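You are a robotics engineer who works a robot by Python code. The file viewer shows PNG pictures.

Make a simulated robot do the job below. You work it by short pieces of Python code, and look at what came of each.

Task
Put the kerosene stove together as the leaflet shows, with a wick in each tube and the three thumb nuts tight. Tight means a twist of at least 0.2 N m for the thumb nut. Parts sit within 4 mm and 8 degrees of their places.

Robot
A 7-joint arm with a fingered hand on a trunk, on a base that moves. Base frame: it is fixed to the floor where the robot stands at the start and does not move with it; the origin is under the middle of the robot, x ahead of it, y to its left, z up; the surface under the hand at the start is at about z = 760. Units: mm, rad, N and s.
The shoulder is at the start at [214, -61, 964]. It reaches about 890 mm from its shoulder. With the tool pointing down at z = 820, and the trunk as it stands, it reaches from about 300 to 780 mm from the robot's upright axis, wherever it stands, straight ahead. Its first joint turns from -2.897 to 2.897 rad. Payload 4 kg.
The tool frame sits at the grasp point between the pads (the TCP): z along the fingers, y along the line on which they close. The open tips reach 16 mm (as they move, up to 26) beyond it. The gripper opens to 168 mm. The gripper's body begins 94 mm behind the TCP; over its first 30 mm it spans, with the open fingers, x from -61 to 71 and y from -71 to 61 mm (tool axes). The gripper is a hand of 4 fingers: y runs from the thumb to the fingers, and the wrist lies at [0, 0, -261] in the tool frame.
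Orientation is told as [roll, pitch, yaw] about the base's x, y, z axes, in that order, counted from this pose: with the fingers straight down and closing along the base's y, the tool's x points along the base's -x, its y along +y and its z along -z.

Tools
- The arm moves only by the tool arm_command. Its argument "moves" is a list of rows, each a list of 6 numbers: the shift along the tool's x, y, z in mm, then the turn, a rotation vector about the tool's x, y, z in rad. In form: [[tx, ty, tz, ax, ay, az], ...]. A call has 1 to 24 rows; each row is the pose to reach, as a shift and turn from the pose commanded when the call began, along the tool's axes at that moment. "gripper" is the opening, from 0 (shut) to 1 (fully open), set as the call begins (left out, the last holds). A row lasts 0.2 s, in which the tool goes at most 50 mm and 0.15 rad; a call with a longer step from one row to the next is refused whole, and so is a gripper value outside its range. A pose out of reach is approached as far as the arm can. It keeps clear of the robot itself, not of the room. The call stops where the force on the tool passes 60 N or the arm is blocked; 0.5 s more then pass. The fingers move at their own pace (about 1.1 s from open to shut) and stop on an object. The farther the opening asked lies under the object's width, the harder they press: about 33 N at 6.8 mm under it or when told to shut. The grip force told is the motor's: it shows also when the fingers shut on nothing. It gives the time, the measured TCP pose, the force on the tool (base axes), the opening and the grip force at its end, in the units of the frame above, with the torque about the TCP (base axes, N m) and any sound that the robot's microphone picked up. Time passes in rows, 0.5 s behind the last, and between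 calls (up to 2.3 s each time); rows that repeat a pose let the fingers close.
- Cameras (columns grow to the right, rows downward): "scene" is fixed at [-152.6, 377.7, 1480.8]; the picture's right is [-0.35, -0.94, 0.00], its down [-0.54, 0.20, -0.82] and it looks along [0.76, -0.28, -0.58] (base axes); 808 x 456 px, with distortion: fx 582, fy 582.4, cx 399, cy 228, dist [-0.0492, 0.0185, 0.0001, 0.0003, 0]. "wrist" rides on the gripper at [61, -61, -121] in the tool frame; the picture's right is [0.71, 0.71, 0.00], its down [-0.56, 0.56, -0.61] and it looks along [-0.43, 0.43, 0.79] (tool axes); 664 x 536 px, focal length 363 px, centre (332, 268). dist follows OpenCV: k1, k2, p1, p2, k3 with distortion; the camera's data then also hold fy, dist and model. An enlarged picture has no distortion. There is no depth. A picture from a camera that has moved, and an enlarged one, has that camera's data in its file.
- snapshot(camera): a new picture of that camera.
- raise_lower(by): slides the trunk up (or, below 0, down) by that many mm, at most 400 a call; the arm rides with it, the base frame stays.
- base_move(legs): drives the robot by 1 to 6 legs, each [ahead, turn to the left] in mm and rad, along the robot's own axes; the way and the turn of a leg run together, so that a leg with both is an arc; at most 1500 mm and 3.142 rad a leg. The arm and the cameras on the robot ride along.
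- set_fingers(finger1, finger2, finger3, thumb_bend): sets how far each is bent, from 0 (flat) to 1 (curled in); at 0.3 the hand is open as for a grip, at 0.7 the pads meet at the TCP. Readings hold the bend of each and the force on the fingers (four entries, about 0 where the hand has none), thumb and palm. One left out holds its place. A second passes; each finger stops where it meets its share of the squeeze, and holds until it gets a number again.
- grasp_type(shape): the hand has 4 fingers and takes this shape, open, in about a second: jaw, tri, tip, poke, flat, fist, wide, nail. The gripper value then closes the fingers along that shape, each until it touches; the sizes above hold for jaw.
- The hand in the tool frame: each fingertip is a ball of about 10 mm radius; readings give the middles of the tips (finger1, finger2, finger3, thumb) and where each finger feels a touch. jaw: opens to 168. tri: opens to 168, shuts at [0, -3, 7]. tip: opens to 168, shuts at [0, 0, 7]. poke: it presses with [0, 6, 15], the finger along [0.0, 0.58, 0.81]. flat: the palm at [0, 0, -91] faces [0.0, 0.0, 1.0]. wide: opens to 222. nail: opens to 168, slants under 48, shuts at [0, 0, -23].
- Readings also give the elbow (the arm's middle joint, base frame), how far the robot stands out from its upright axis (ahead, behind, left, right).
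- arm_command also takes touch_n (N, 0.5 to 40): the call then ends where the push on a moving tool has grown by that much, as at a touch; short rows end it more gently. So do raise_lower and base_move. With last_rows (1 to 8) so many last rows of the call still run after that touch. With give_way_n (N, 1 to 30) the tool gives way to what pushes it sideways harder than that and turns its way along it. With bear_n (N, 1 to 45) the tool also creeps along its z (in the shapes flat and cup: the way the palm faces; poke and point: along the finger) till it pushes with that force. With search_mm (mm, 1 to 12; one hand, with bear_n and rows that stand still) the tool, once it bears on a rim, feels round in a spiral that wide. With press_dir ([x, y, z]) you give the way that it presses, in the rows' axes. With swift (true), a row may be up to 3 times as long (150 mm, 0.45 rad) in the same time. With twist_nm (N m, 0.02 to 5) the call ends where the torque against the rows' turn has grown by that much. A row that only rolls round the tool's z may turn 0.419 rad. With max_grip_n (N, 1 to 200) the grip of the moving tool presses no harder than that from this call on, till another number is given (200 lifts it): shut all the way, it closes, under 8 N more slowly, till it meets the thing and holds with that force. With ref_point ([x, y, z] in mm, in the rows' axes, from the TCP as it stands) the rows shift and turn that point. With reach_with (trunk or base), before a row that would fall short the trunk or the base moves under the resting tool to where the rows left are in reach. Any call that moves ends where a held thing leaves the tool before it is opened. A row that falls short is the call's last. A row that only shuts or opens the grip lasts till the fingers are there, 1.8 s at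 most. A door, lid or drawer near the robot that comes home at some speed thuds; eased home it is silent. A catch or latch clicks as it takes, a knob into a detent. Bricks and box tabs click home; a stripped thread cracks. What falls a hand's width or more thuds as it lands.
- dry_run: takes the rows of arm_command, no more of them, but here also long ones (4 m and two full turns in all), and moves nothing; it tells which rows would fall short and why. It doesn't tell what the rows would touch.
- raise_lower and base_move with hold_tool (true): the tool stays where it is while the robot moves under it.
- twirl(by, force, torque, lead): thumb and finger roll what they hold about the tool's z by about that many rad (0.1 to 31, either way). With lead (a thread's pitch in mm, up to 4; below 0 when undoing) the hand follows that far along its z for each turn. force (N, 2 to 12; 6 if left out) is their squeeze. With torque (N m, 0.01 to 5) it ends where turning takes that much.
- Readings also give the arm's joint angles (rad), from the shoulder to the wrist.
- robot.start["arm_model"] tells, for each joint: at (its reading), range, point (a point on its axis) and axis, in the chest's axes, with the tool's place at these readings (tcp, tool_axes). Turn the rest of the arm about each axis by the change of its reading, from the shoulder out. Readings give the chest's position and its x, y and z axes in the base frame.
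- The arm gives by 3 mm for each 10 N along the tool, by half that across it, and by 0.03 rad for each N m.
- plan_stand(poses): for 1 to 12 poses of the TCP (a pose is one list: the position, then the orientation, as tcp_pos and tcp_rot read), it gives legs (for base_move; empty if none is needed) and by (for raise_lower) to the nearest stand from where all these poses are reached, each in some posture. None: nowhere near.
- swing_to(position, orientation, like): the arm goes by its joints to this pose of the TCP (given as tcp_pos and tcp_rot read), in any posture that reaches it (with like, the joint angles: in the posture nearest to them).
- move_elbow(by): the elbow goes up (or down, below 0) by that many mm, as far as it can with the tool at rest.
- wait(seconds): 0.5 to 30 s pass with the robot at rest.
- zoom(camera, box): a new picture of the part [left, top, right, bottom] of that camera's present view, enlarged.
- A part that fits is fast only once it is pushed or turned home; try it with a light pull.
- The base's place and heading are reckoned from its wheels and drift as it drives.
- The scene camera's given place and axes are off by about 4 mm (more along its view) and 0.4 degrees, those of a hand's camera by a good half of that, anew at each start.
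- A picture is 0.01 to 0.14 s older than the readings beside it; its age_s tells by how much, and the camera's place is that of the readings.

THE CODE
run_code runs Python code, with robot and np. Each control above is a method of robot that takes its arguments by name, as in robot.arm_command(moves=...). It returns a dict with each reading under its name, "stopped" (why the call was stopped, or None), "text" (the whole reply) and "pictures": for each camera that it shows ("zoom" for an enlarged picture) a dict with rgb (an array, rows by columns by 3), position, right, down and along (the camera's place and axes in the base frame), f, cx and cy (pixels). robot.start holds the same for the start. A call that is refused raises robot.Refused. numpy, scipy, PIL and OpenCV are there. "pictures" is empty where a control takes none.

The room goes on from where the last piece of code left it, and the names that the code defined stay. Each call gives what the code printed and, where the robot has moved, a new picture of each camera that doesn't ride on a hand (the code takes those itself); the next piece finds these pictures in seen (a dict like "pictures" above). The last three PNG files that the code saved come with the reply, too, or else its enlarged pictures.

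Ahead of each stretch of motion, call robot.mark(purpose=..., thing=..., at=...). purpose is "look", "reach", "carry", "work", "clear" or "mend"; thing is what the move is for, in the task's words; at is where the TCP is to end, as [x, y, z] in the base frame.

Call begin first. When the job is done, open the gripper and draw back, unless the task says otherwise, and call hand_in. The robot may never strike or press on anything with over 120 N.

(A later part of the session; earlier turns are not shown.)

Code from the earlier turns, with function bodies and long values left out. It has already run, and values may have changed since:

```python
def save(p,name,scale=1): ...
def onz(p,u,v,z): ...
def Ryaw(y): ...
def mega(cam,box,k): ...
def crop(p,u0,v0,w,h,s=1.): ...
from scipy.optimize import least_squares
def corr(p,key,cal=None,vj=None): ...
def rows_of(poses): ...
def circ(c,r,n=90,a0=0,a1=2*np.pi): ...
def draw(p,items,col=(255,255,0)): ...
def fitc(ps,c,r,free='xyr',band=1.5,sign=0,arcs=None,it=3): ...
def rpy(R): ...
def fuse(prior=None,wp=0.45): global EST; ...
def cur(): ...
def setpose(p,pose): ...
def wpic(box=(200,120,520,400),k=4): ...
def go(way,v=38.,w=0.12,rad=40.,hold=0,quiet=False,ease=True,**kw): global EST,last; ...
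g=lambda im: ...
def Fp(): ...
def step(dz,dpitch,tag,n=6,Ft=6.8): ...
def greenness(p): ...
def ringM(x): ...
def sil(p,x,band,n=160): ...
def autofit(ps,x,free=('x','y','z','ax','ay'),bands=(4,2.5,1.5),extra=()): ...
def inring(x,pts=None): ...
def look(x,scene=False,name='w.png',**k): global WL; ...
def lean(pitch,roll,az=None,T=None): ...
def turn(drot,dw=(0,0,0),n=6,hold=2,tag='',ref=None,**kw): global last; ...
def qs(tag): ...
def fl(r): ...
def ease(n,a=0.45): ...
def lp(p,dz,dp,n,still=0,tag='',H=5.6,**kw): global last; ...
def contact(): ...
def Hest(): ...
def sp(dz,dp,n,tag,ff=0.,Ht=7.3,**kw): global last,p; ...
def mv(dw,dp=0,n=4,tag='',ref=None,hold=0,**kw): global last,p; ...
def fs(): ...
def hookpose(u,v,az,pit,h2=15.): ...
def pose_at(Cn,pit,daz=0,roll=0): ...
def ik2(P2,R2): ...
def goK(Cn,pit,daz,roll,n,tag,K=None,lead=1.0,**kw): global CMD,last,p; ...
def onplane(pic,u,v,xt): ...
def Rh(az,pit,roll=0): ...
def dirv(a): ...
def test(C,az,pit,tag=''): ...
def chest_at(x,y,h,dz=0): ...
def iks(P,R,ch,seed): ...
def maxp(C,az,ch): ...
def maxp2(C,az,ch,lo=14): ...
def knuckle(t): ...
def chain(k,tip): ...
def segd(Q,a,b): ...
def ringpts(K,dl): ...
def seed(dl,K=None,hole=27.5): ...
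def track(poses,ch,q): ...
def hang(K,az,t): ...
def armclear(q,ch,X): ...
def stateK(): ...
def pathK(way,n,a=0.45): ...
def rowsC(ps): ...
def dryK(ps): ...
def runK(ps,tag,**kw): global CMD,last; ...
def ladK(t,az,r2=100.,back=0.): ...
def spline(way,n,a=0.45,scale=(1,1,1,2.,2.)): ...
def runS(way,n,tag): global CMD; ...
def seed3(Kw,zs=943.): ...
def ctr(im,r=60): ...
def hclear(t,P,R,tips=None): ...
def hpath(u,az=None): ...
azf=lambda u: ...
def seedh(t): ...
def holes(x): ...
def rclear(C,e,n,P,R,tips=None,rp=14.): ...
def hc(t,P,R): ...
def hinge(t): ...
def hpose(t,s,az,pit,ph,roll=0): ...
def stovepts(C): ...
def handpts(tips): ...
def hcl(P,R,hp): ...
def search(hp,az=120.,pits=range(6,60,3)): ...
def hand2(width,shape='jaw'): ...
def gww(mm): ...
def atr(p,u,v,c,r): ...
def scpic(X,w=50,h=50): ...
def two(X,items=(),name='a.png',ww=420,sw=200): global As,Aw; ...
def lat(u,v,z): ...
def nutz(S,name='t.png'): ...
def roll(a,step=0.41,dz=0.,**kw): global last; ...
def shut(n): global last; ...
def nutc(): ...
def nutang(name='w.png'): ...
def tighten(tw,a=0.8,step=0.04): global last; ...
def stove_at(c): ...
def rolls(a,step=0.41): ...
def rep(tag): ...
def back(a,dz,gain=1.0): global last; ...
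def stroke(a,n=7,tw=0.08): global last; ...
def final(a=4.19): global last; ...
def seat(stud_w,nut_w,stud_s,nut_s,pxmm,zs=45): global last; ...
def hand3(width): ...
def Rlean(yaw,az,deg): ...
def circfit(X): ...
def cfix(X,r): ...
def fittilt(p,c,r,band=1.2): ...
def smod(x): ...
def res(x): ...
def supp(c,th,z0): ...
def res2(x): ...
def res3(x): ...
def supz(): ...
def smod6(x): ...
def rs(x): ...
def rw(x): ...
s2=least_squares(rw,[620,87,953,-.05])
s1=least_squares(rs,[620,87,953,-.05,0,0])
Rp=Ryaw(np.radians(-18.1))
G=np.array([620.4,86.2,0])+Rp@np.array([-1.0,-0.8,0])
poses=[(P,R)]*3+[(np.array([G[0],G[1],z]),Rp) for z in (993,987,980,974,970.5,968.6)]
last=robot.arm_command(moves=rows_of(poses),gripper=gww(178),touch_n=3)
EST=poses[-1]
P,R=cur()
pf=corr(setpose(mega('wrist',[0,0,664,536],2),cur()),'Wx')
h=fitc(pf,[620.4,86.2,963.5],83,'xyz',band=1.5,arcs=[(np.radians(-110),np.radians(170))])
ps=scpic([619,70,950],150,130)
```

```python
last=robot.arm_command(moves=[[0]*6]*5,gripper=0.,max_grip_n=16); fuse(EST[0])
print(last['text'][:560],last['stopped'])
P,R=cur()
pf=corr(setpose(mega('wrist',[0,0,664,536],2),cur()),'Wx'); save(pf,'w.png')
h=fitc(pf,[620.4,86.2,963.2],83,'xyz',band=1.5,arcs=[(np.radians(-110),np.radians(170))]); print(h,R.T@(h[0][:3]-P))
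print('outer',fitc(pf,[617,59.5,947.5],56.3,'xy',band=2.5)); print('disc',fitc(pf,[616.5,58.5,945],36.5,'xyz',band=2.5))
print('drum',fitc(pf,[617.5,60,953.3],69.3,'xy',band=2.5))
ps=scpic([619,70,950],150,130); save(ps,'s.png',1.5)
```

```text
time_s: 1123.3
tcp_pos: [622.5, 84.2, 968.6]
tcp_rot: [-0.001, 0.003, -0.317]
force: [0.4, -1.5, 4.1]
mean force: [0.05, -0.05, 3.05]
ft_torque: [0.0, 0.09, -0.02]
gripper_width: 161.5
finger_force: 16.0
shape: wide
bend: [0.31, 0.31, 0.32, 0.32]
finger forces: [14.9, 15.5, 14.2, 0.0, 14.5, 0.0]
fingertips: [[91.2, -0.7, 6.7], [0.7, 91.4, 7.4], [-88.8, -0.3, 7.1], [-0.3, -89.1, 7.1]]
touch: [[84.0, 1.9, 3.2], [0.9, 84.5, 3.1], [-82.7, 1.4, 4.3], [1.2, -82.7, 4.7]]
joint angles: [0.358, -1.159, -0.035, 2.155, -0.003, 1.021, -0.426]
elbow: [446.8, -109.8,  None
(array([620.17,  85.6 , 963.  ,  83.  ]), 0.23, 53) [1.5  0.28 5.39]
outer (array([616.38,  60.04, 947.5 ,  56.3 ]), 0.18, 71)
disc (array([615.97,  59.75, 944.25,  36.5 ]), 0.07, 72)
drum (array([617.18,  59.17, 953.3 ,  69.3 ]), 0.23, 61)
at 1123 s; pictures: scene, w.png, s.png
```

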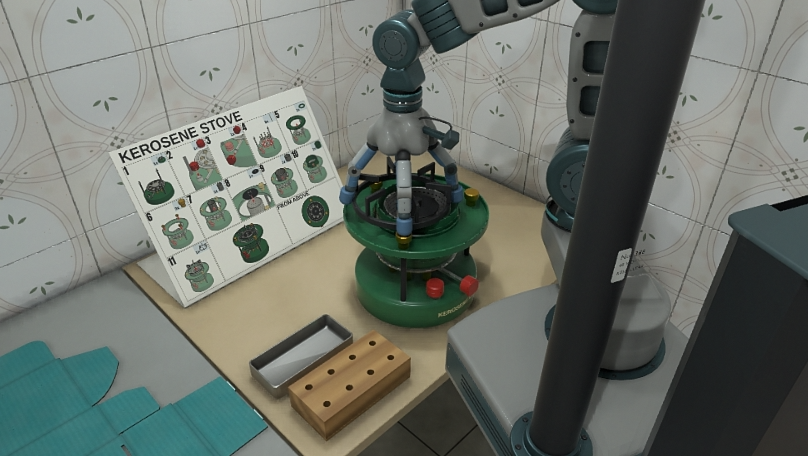

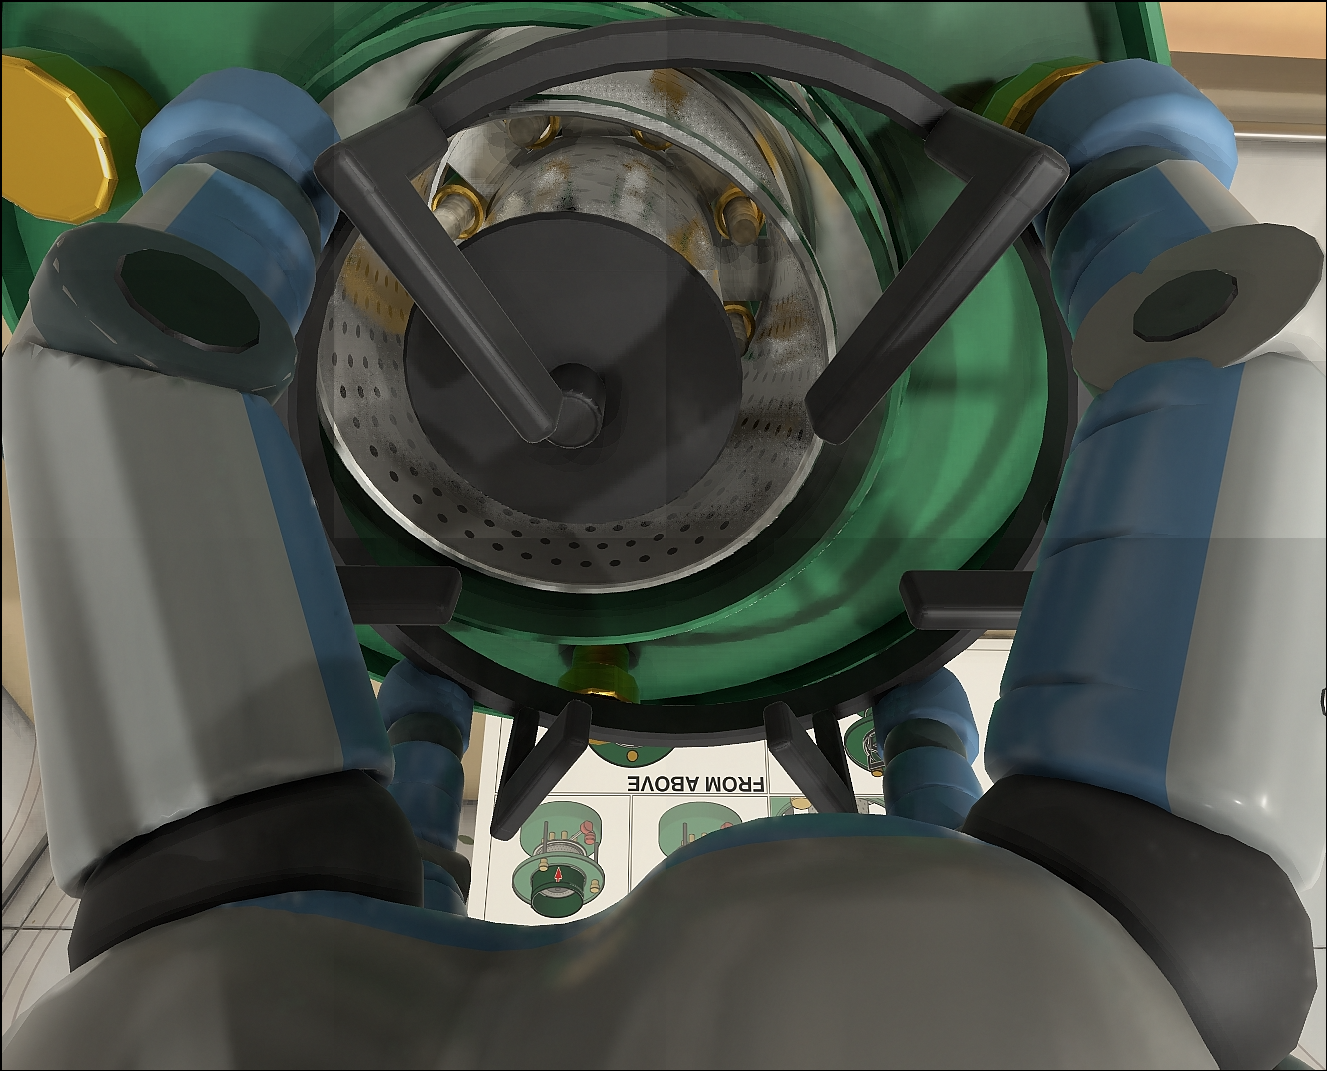

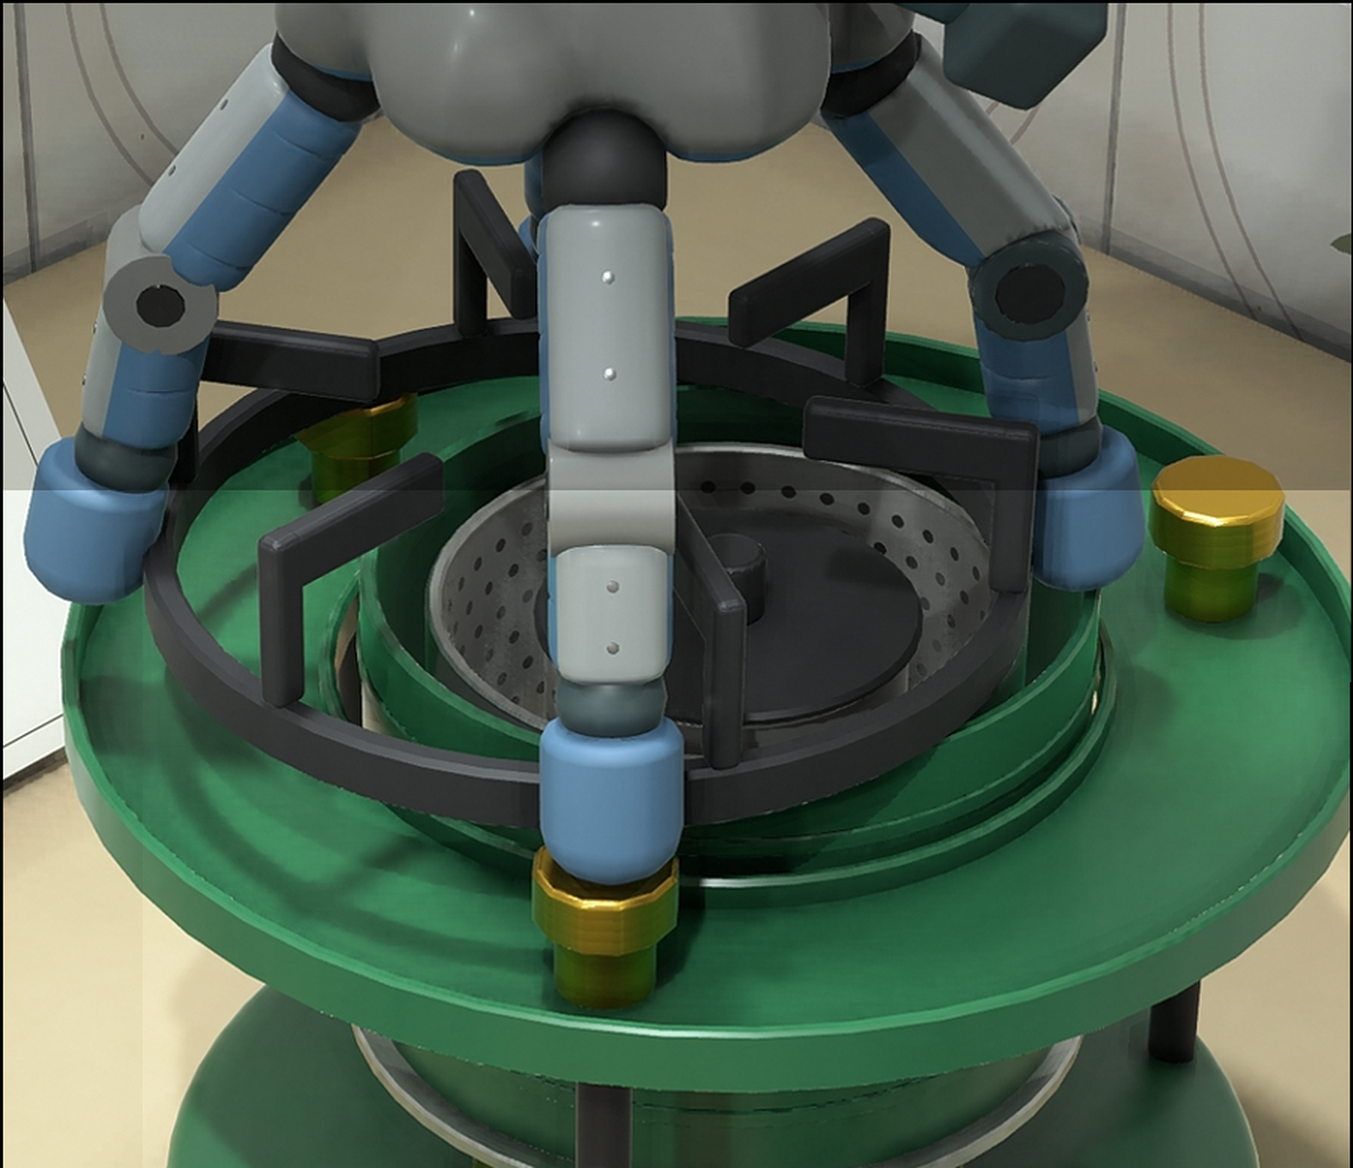

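```python
P,R=cur()
robot.mark(purpose='carry',thing='pan support',at=[617.5,59,942.])
X=P+[-3.6,-25.7,5.0]
go([(P+[0,0,5.0],Rp),(X,Rp)],v=4,rad=3,ease=False)
print(last['finger forces'],last.get('touch'),last['tcp_pos'],last['tcp_rot'])
P,R=cur()
pf=corr(setpose(mega('wrist',[0,0,664,536],2),cur()),'Wx'); save(pf,'w.png')
h=fitc(pf,P+R@np.array([1.5,.6,6.2]),83,'xyz',band=1.5,arcs=[(np.radians(-110),np.radians(170))]); print(h,R.T@(h[0][:3]-P))
print('outer',fitc(pf,[617,59.5,947.5],56.3,'xyz',band=2)); print('disc',fitc(pf,[616.5,58.5,945],36.5,'xyz',band=2.5))
ps=scpic([619,60,950],150,130); save(ps,'s.png',1.5)
```

```text
est [618.34  58.96 973.24] [0.0, 0.001, -0.317] stopped=None | time_s=1125.4 | force=[0.0, -0.4, -4.1] | ft_torque=[0.0, 0.0, 0.01] | gripper_width=161.4 | finger_force=16.2
[15.1, 15.8, 14.7, 0.0, 14.6, 0.0] [[83.7, 1.3, 5.2], [0.2, 84.2, 3.6], [-82.7, 1.3, 4.2], [0.9, -81.8, 4.7]] [618.8, 58.7, 973.5] [-0.001, 0.001, -0.317]
(array([616.8 ,  58.86, 968.12,  83.  ]), 0.3, 54) [ 1.43 -0.57  5.12]
outer (array([617.52,  59.7 , 947.4 ,  56.3 ]), 0.05, 71)
disc (array([615.99,  58.72, 945.35,  36.5 ]), 0.13, 72)
at 1125 s; pictures: scene, w.png, s.png
```

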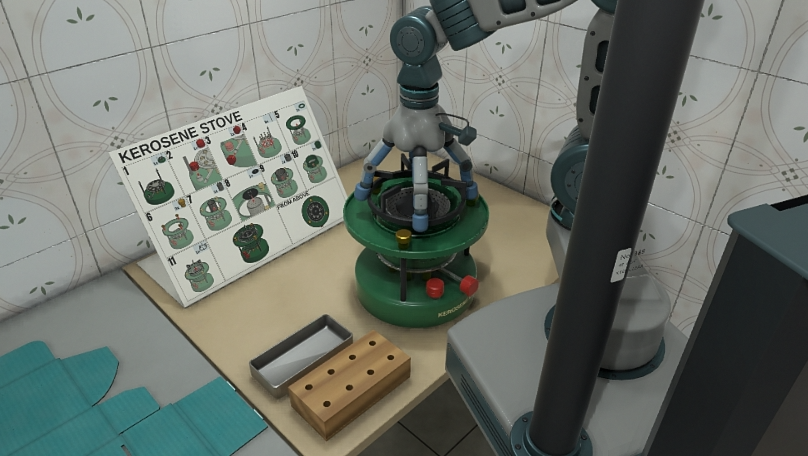

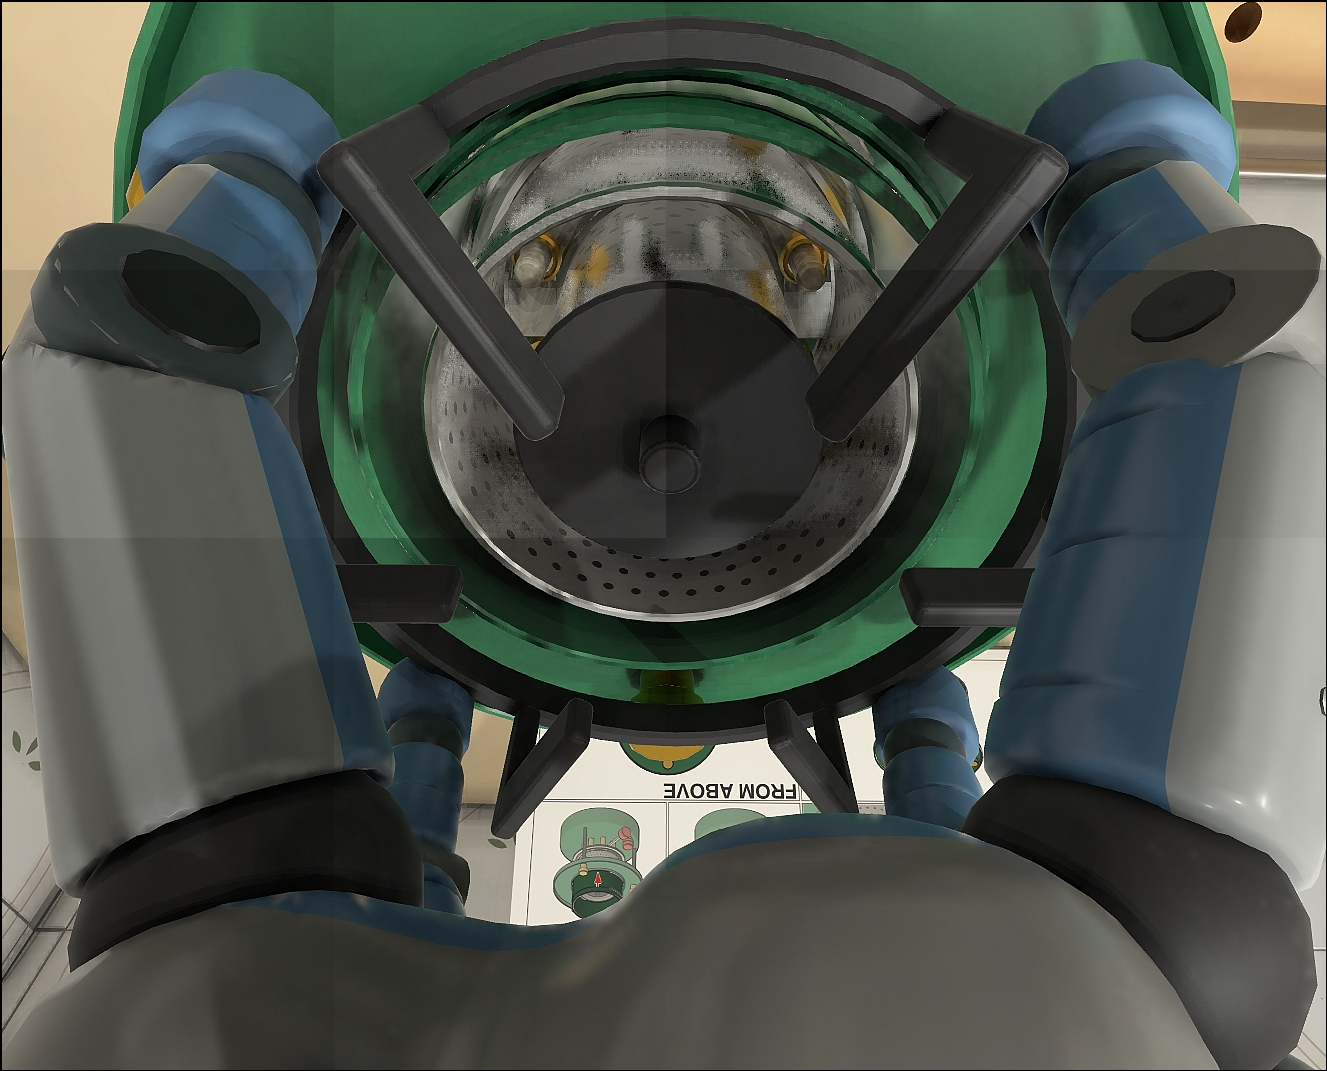

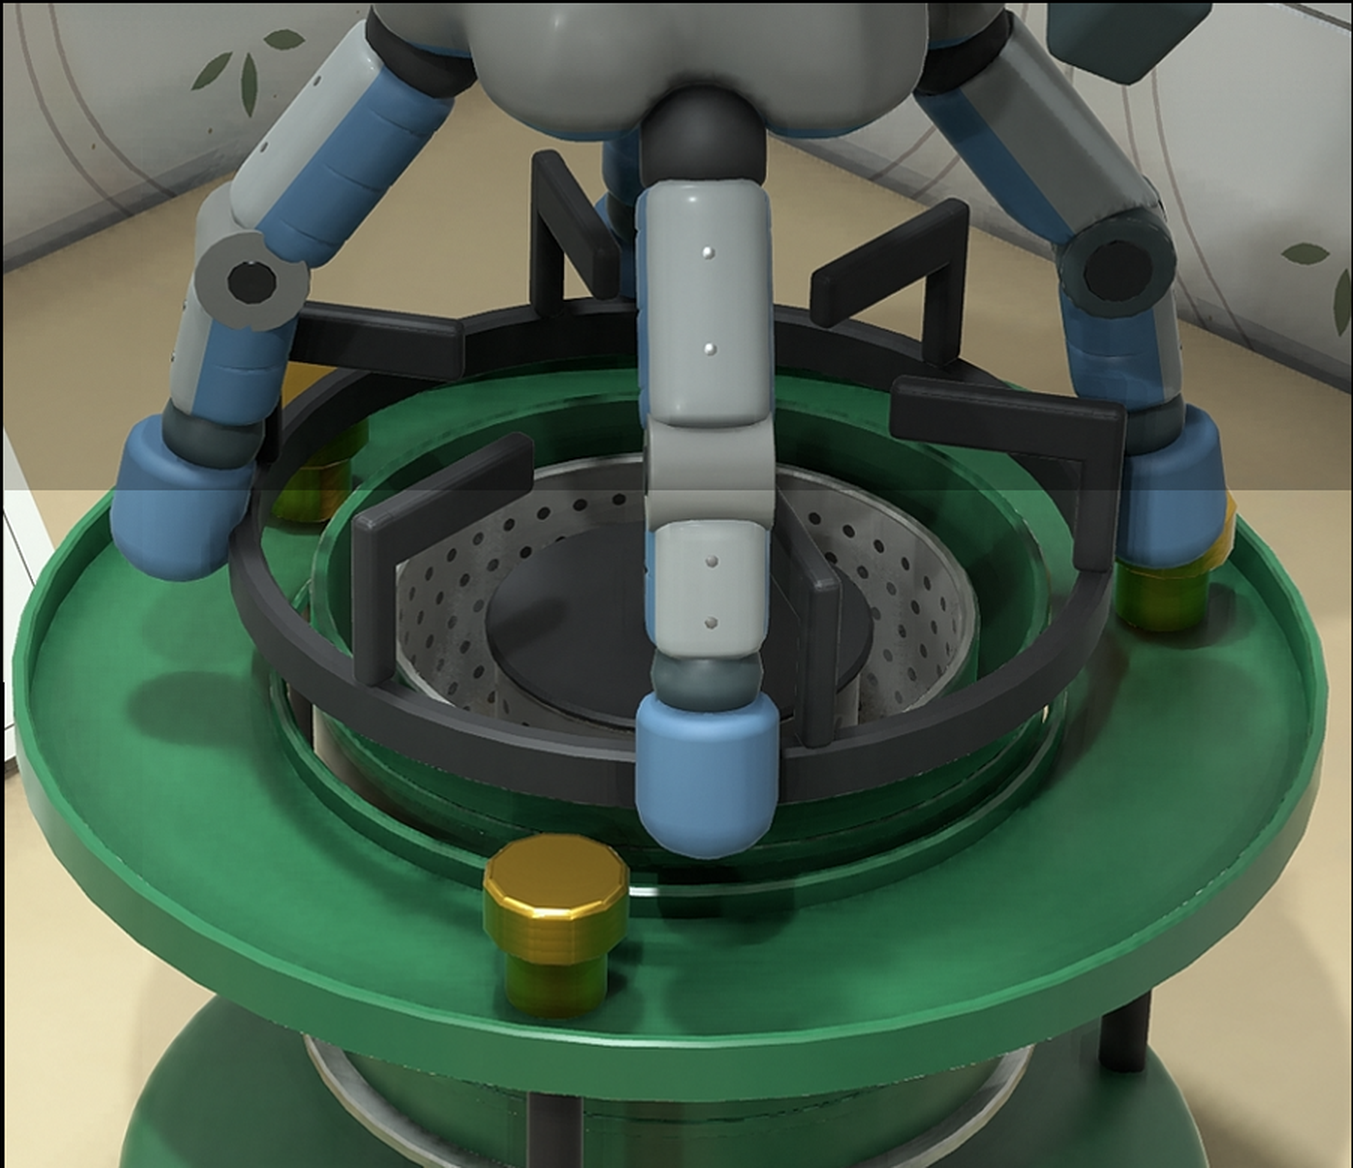

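```python
wo={2:(334,158),3:(1050,160),0:(503,830)}; wi={2:(541,428),3:(832,428),1:(446,612),4:(916,614)}
s1.x[4:]=0
s2=least_squares(rw,[617,60,958,-.05]); print('wrist',s2.x,np.degrees(s2.x[3]),np.sqrt(np.mean(s2.fun**2)))
print('hoop in',fitc([pf,pf],s2.x[:3],77.2,'xy',band=1.5,arcs=[(np.radians(-50),np.radians(100)),(np.radians(185),np.radians(228))]))
print('ring outer wrist',fitc([pf,pf,pf],[617.5,60,935],124.7,'xy',band=2.5,arcs=[(np.radians(152),np.radians(172)),(np.radians(242),np.radians(262)),(np.radians(62),np.radians(75))]))
sq=crop(ps,0,0,ps['rgb'].shape[1],ps['rgb'].shape[0],1.5)
so={0:(545,154),1:(957,203),2:(1115,406),3:(822,575),4:(364,518)}
si={0:(604,250),1:(820,274),2:(900,381),4:(522,437),5:(458,324)}
s1=least_squares(rs,[617,61,958,-.05,0,0]); print('scene',s1.x,np.degrees(s1.x[3:]),np.sqrt(np.mean(s1.fun**2)))
s1b=least_squares(lambda x:rs(np.r_[x[:2],s2.x[2],x[2:]]),[617,61,-.05,0,0]); print('scene z fixed',s1b.x,np.sqrt(np.mean(s1b.fun**2)))
print('ring outer lip scene',fitc(ps,[616.5,61,935],124.7,'xyz',band=2.5))
print('inner lip scene',fitc(ps,[617.5,61.2,932.4],75.3,'xy',band=1.2,arcs=[(np.radians(85),np.radians(235))]))
save(draw(pf,[circ([617,60,935],124.7),circ([617,60,932.4],75.3),circ(s2.x[:3],77.2)]),'w.png')
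```

```text
wrist [616.4   61.11 957.93  -0.06] -3.1537292581843093 2.1385165583451746
hoop in (array([616.96,  61.06, 957.93,  77.2 ]), 0.15, 115)
ring outer wrist (array([617.14,  60.26, 935.  , 124.7 ]), 0.22, 117)
scene [618.68  61.86 957.4   -0.05   0.01   0.  ] [-3.09  0.43  0.07] 1.500096793481385
scene z fixed [617.81  62.22  -0.05   0.01   0.  ] 1.5111240007617681
ring outer lip scene (array([617.06,  62.47, 937.2 , 124.7 ]), 0.1, 61)
inner lip scene (array([618.44,  61.88, 932.4 ,  75.3 ]), 0.15, 64)
at 1125 s; pictures: w.png
```

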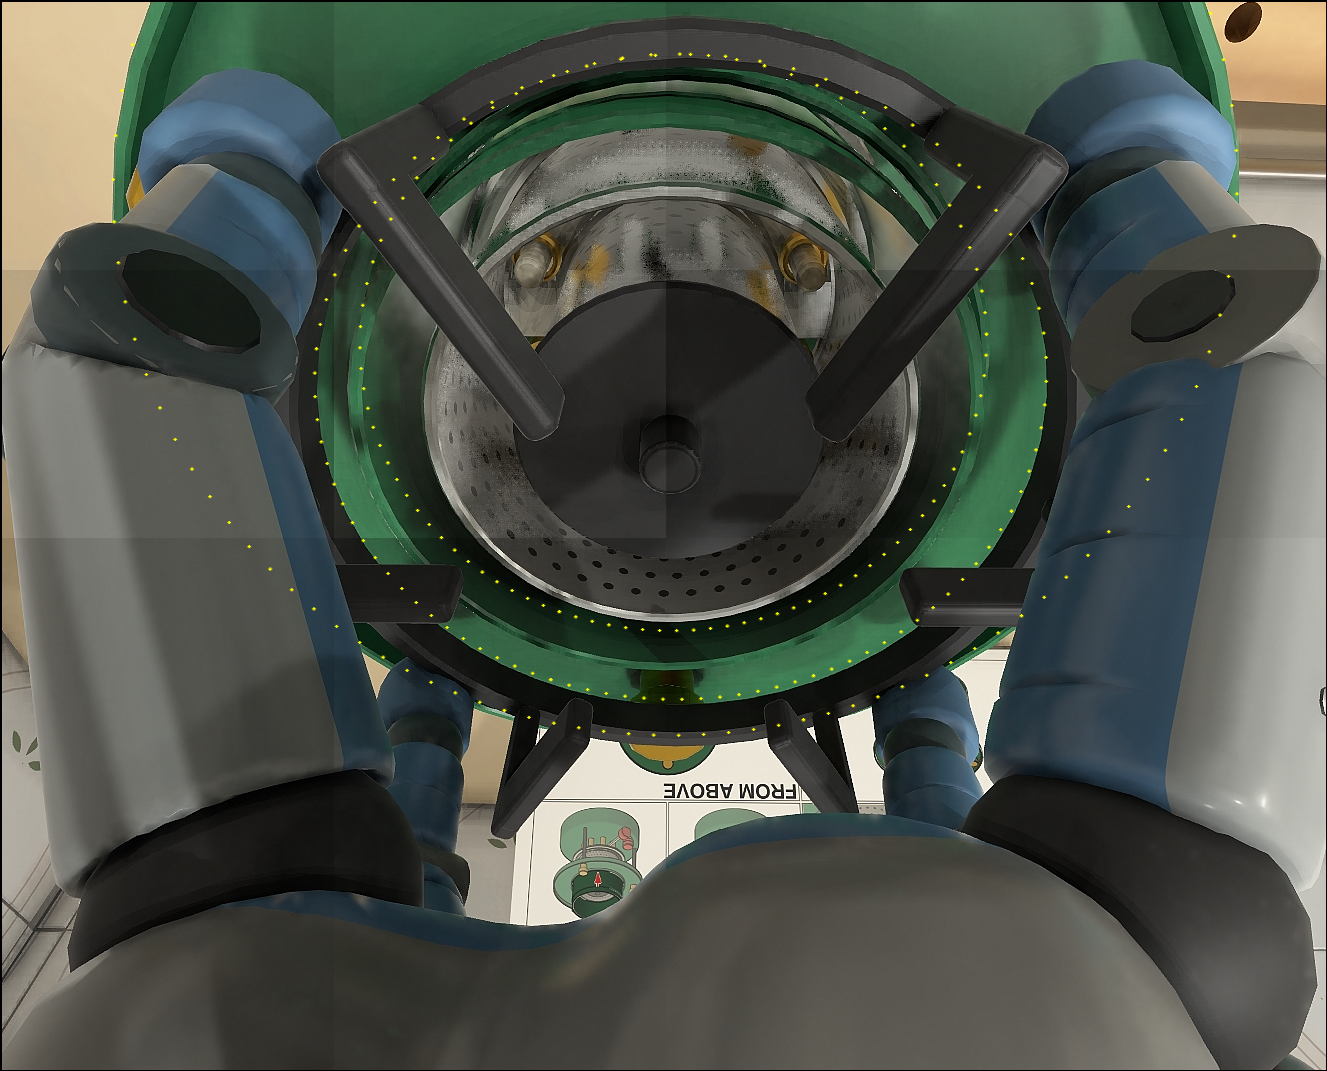

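```python
P,R=cur()
go([(P+[0.2,-0.5,-6],Rp),(P+[0.2,-0.5,-35],Rp)],v=3.5,ease=False,touch_n=5)
print(last['finger forces'],last.get('touch'),last['tcp_pos'],last['tcp_rot'])
P,R=cur()
pf=corr(setpose(mega('wrist',[0,0,664,536],2),cur()),'Wx'); save(pf,'w.png')
ps=scpic([619,60,950],150,130); save(ps,'s.png',1.5)
```

```text
est [622.42  57.11 957.29] [0.019, -0.002, -0.316] stopped=stopped in row 10: the force on the tool changed by as much  | time_s=1128.0 | force=[6.0, -7.0, 19.4] | ft_torque=[0.17, 0.58, -0.01] | gripper_width=154.1 | finger_force=16.2
[11.0, 7.9, 6.1, 0.0, 4.0, 0.1] [[73.2, 1.7, 1.6], [1.1, 70.1, 3.6], [-68.7, 0.0, 8.7], [-0.4, -75.8, 13.4]] [622.3, 56.2, 956.5] [0.018, -0.003, -0.319]
at 1129 s; pictures: scene, w.png, s.png
```

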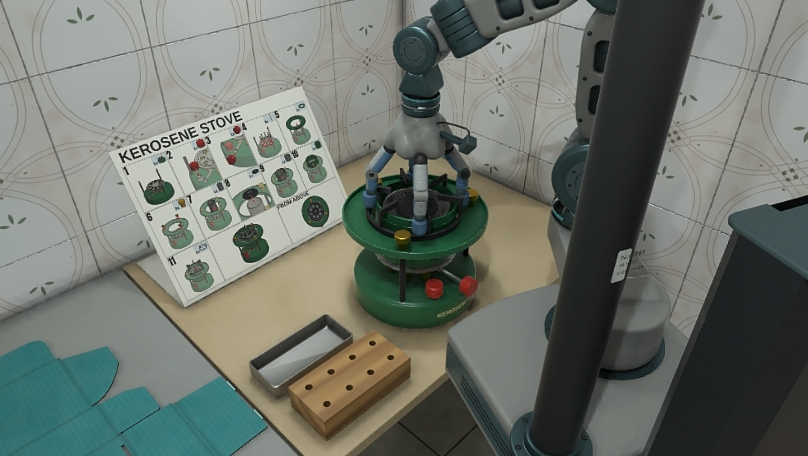

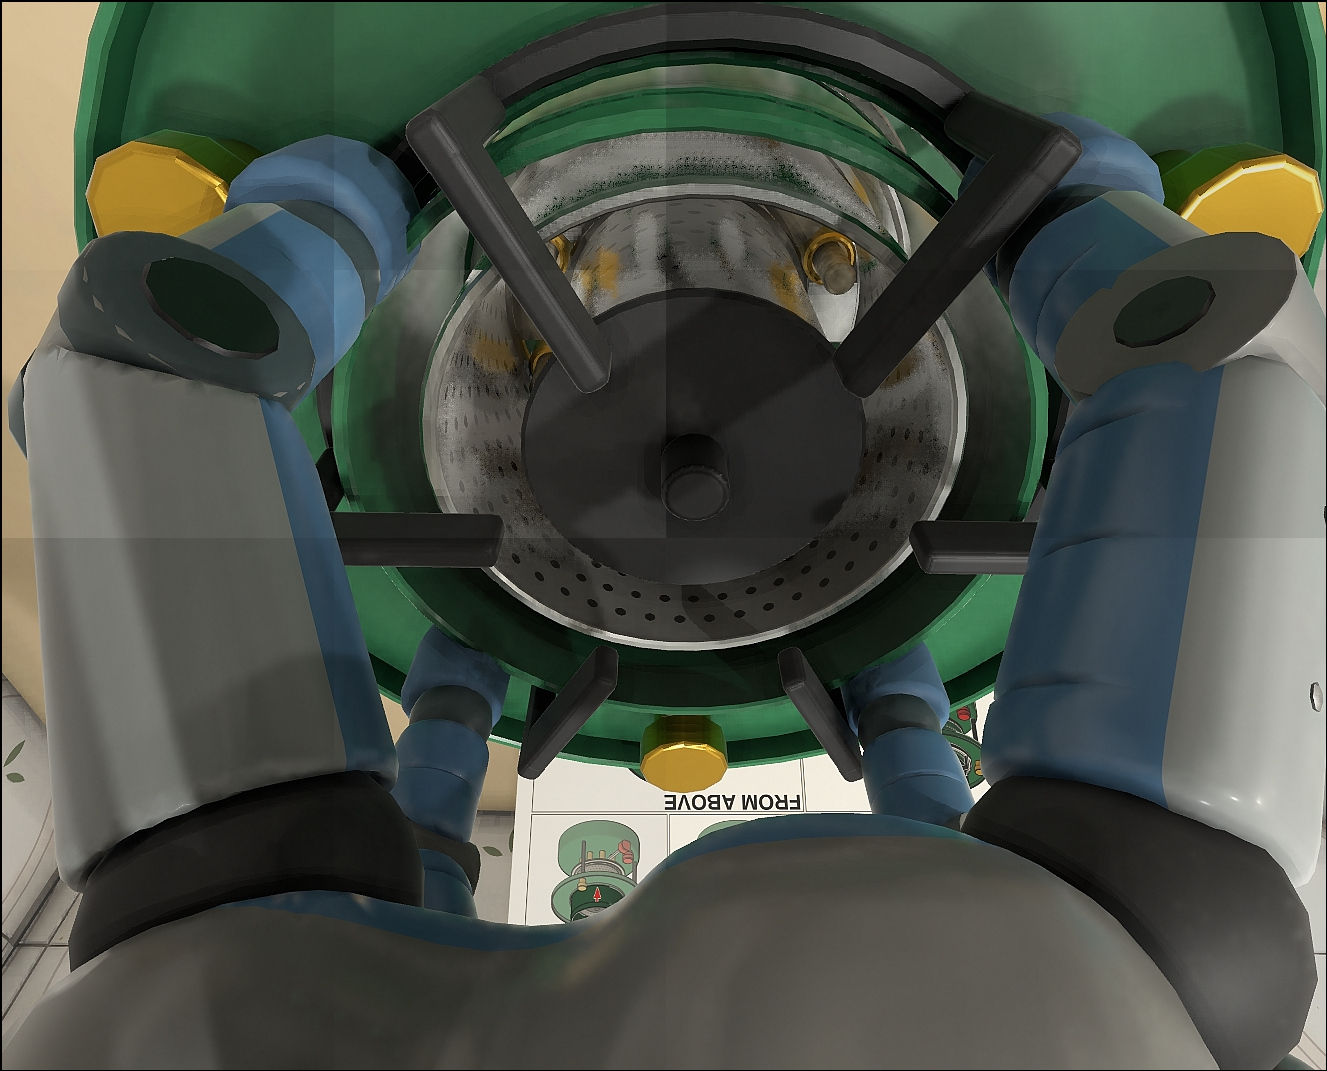

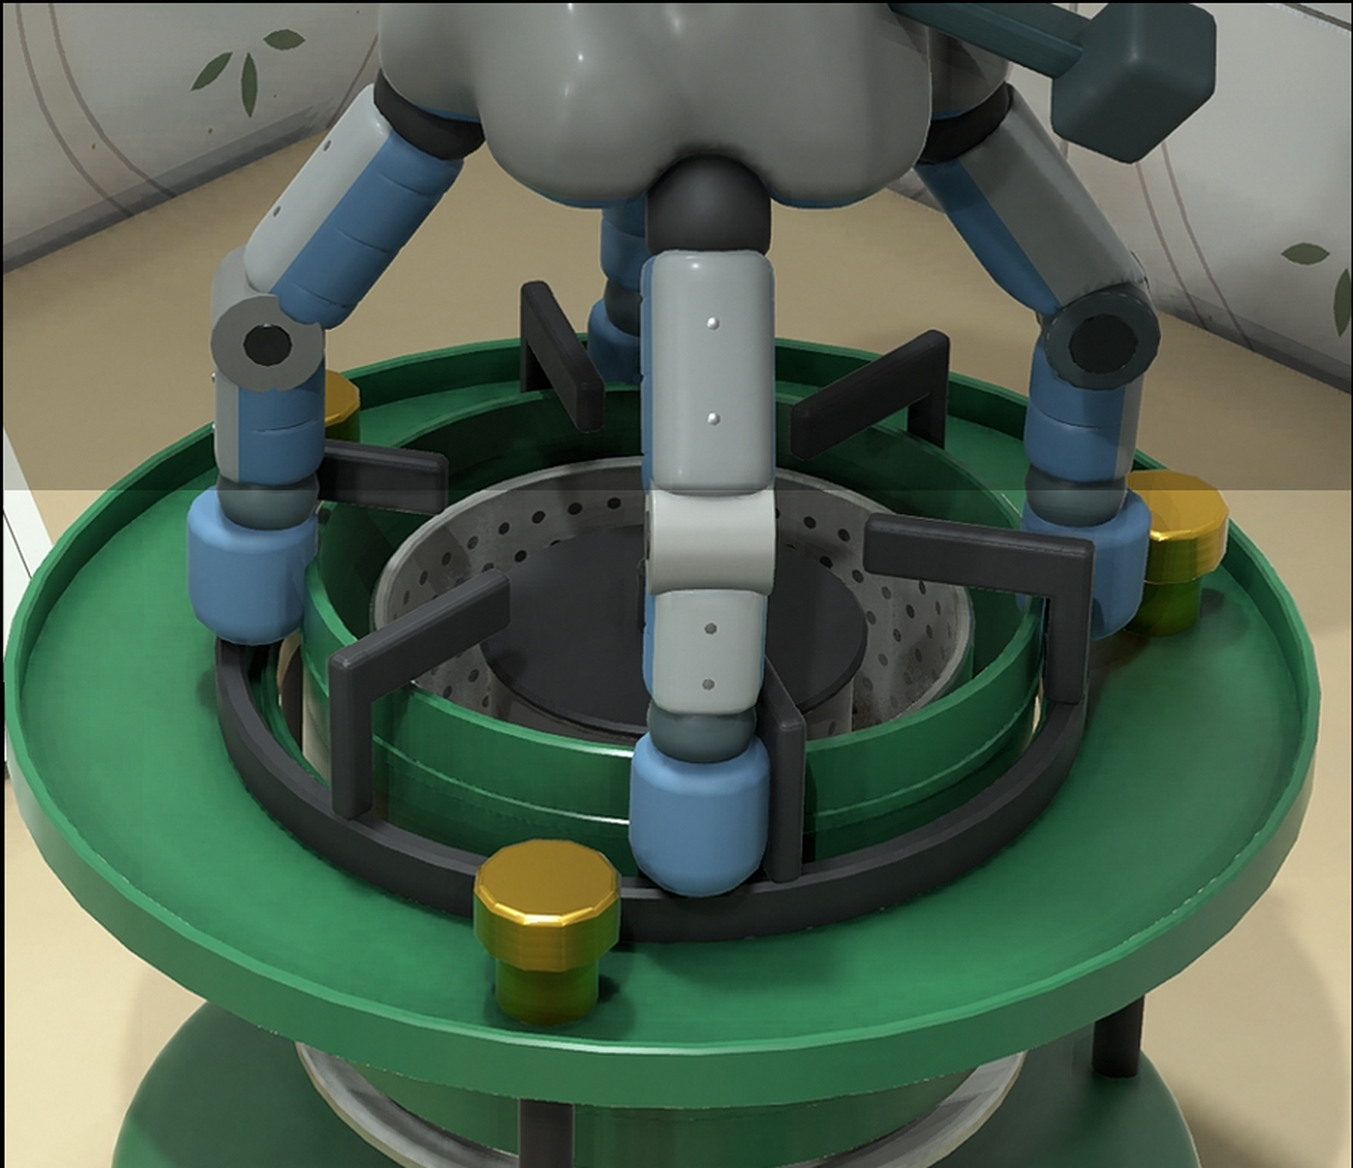

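```python
print(last['text'][:520])
P,R=cur()
print('outer',fitc(pf,[616,61,947.5],56.3,'xyz',band=3)); print('disc',fitc(pf,[615.5,60.5,945],36.5,'xyz',band=3))
print('nuts',[onz(pf,*uv,952.5) for uv in [(156,192),(1250,207),(683,768)]])
sq=crop(ps,0,0,ps['rgb'].shape[1],ps['rgb'].shape[0],1.5)
so={0:(534,286),1:(937,335),2:(1082,543),3:(790,722),4:(342,661)}
si={0:(590,381),1:(800,408),2:(872,517),4:(498,575),5:(438,458)}
s1=least_squares(rs,[615,63,928,-.05,0,0]); print('scene',s1.x,np.degrees(s1.x[3:]),np.sqrt(np.mean(s1.fun**2)))
print('ring outer lip scene',fitc(ps,[615,64,937.2],124.7,'xy',band=2.5))
wo={2:(426,128),3:(1060,142),0:(530,770),5:(850,772)}; wi={2:(590,380),3:(860,384),1:(487,556),4:(928,562)}
s2=least_squares(rw,[615,62,928,-.05]); print('wrist',s2.x,np.degrees(s2.x[3]),np.sqrt(np.mean(s2.fun**2)))
```

```text
time_s: 1128.0
tcp_pos: [622.3, 56.2, 956.5]
tcp_rot: [0.018, -0.003, -0.319]
force: [6.0, -7.0, 19.4]
ft_torque: [0.17, 0.58, -0.01]
gripper_width: 154.1
finger_force: 16.2
shape: wide
bend: [0.36, 0.37, 0.39, 0.34]
finger forces: [11.0, 7.9, 6.1, 0.0, 4.0, 0.1]
fingertips: [[80.9, 0.1, 8.9], [0.1, 78.5, 9.7], [-74.1, 0.1, 10.5], [0.6, -78.0, 9.5]]
touch: [[73.2, 1.7, 1.6], [1.1, 70.1, 3.6], [-68.7, 0.0, 8.7], [-0.4, -75.8, 13.4]]
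joint angles: [0.419, -1.159, -0.058, 2.239, -0.01, 0.942, -0.48]
elbow: [440.1, -12
outer (array([615.95,  60.47, 946.92,  56.3 ]), 0.07, 70)
disc (array([614.31,  59.57, 944.89,  36.5 ]), 0.18, 72)
nuts [array([604.63, -41.68, 952.5 ]), array([528.01, 114.29, 952.5 ]), array([706.43, 105.9 , 952.5 ])]
scene [620.79  64.38 927.61  -0.07  -0.    -0.  ] [-4.08 -0.25 -0.08] 1.1502446553163983
ring outer lip scene (array([615.91,  64.68, 937.2 , 124.7 ]), 0.15, 60)
wrist [617.47  63.57 927.97  -0.08] -4.46535349314656 2.0505854517271755
at 1129 s; pictures: none, as the robot has not moved
```

```python
P,R=cur()
robot.mark(purpose='clear',thing='pan support',at=[618,59,1020.])
d=np.array([-3.0,1.0,0])
sh=[(0,0,3),(-1,.3,5),(-2.5,.8,7),(-3,1,12),(-3,1,22),(-3,1,38),(-3,1,56),(-3,1,68)]
rows=[list(R.T@np.array(s_,float))+[0,0,0] for s_ in sh]
last=robot.arm_command(moves=rows,gripper=gww(160)); fuse(None)
print(last['text'][:500],last['stopped'])
P,R=cur()
pf=corr(wpic((110,0,560,400),3),'Wx'); save(pf,'w.png')
ps=scpic([617,62,930],150,130); save(ps,'s.png',1.5)
```

```text
time_s: 1130.7
tcp_pos: [622.7, 58.0, 1024.0]
tcp_rot: [0.018, -0.005, -0.321]
force: [0.2, -0.5, 0.4]
ft_torque: [-0.04, 0.01, -0.02]
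gripper_width: 158.9
finger_force: 0.1
shape: wide
bend: [0.32, 0.32, 0.32, 0.32]
finger forces: [0.0, 0.0, 0.1, 0.1, 0.1, 0.0]
fingertips: [[88.3, 0.1, 6.8], [0.7, 89.0, 6.9], [-88.3, 0.0, 7.3], [-0.2, -88.7, 6.7]]
joint angles: [0.396, -1.14, -0.173, 2.096, -0.012, 1.199, -0.471]
elbow: [420.2, -143.6, 1350.1]
joints allow a turn about the tool's z of: [3.665,  None
at 1131 s; pictures: scene, w.png, s.png
```

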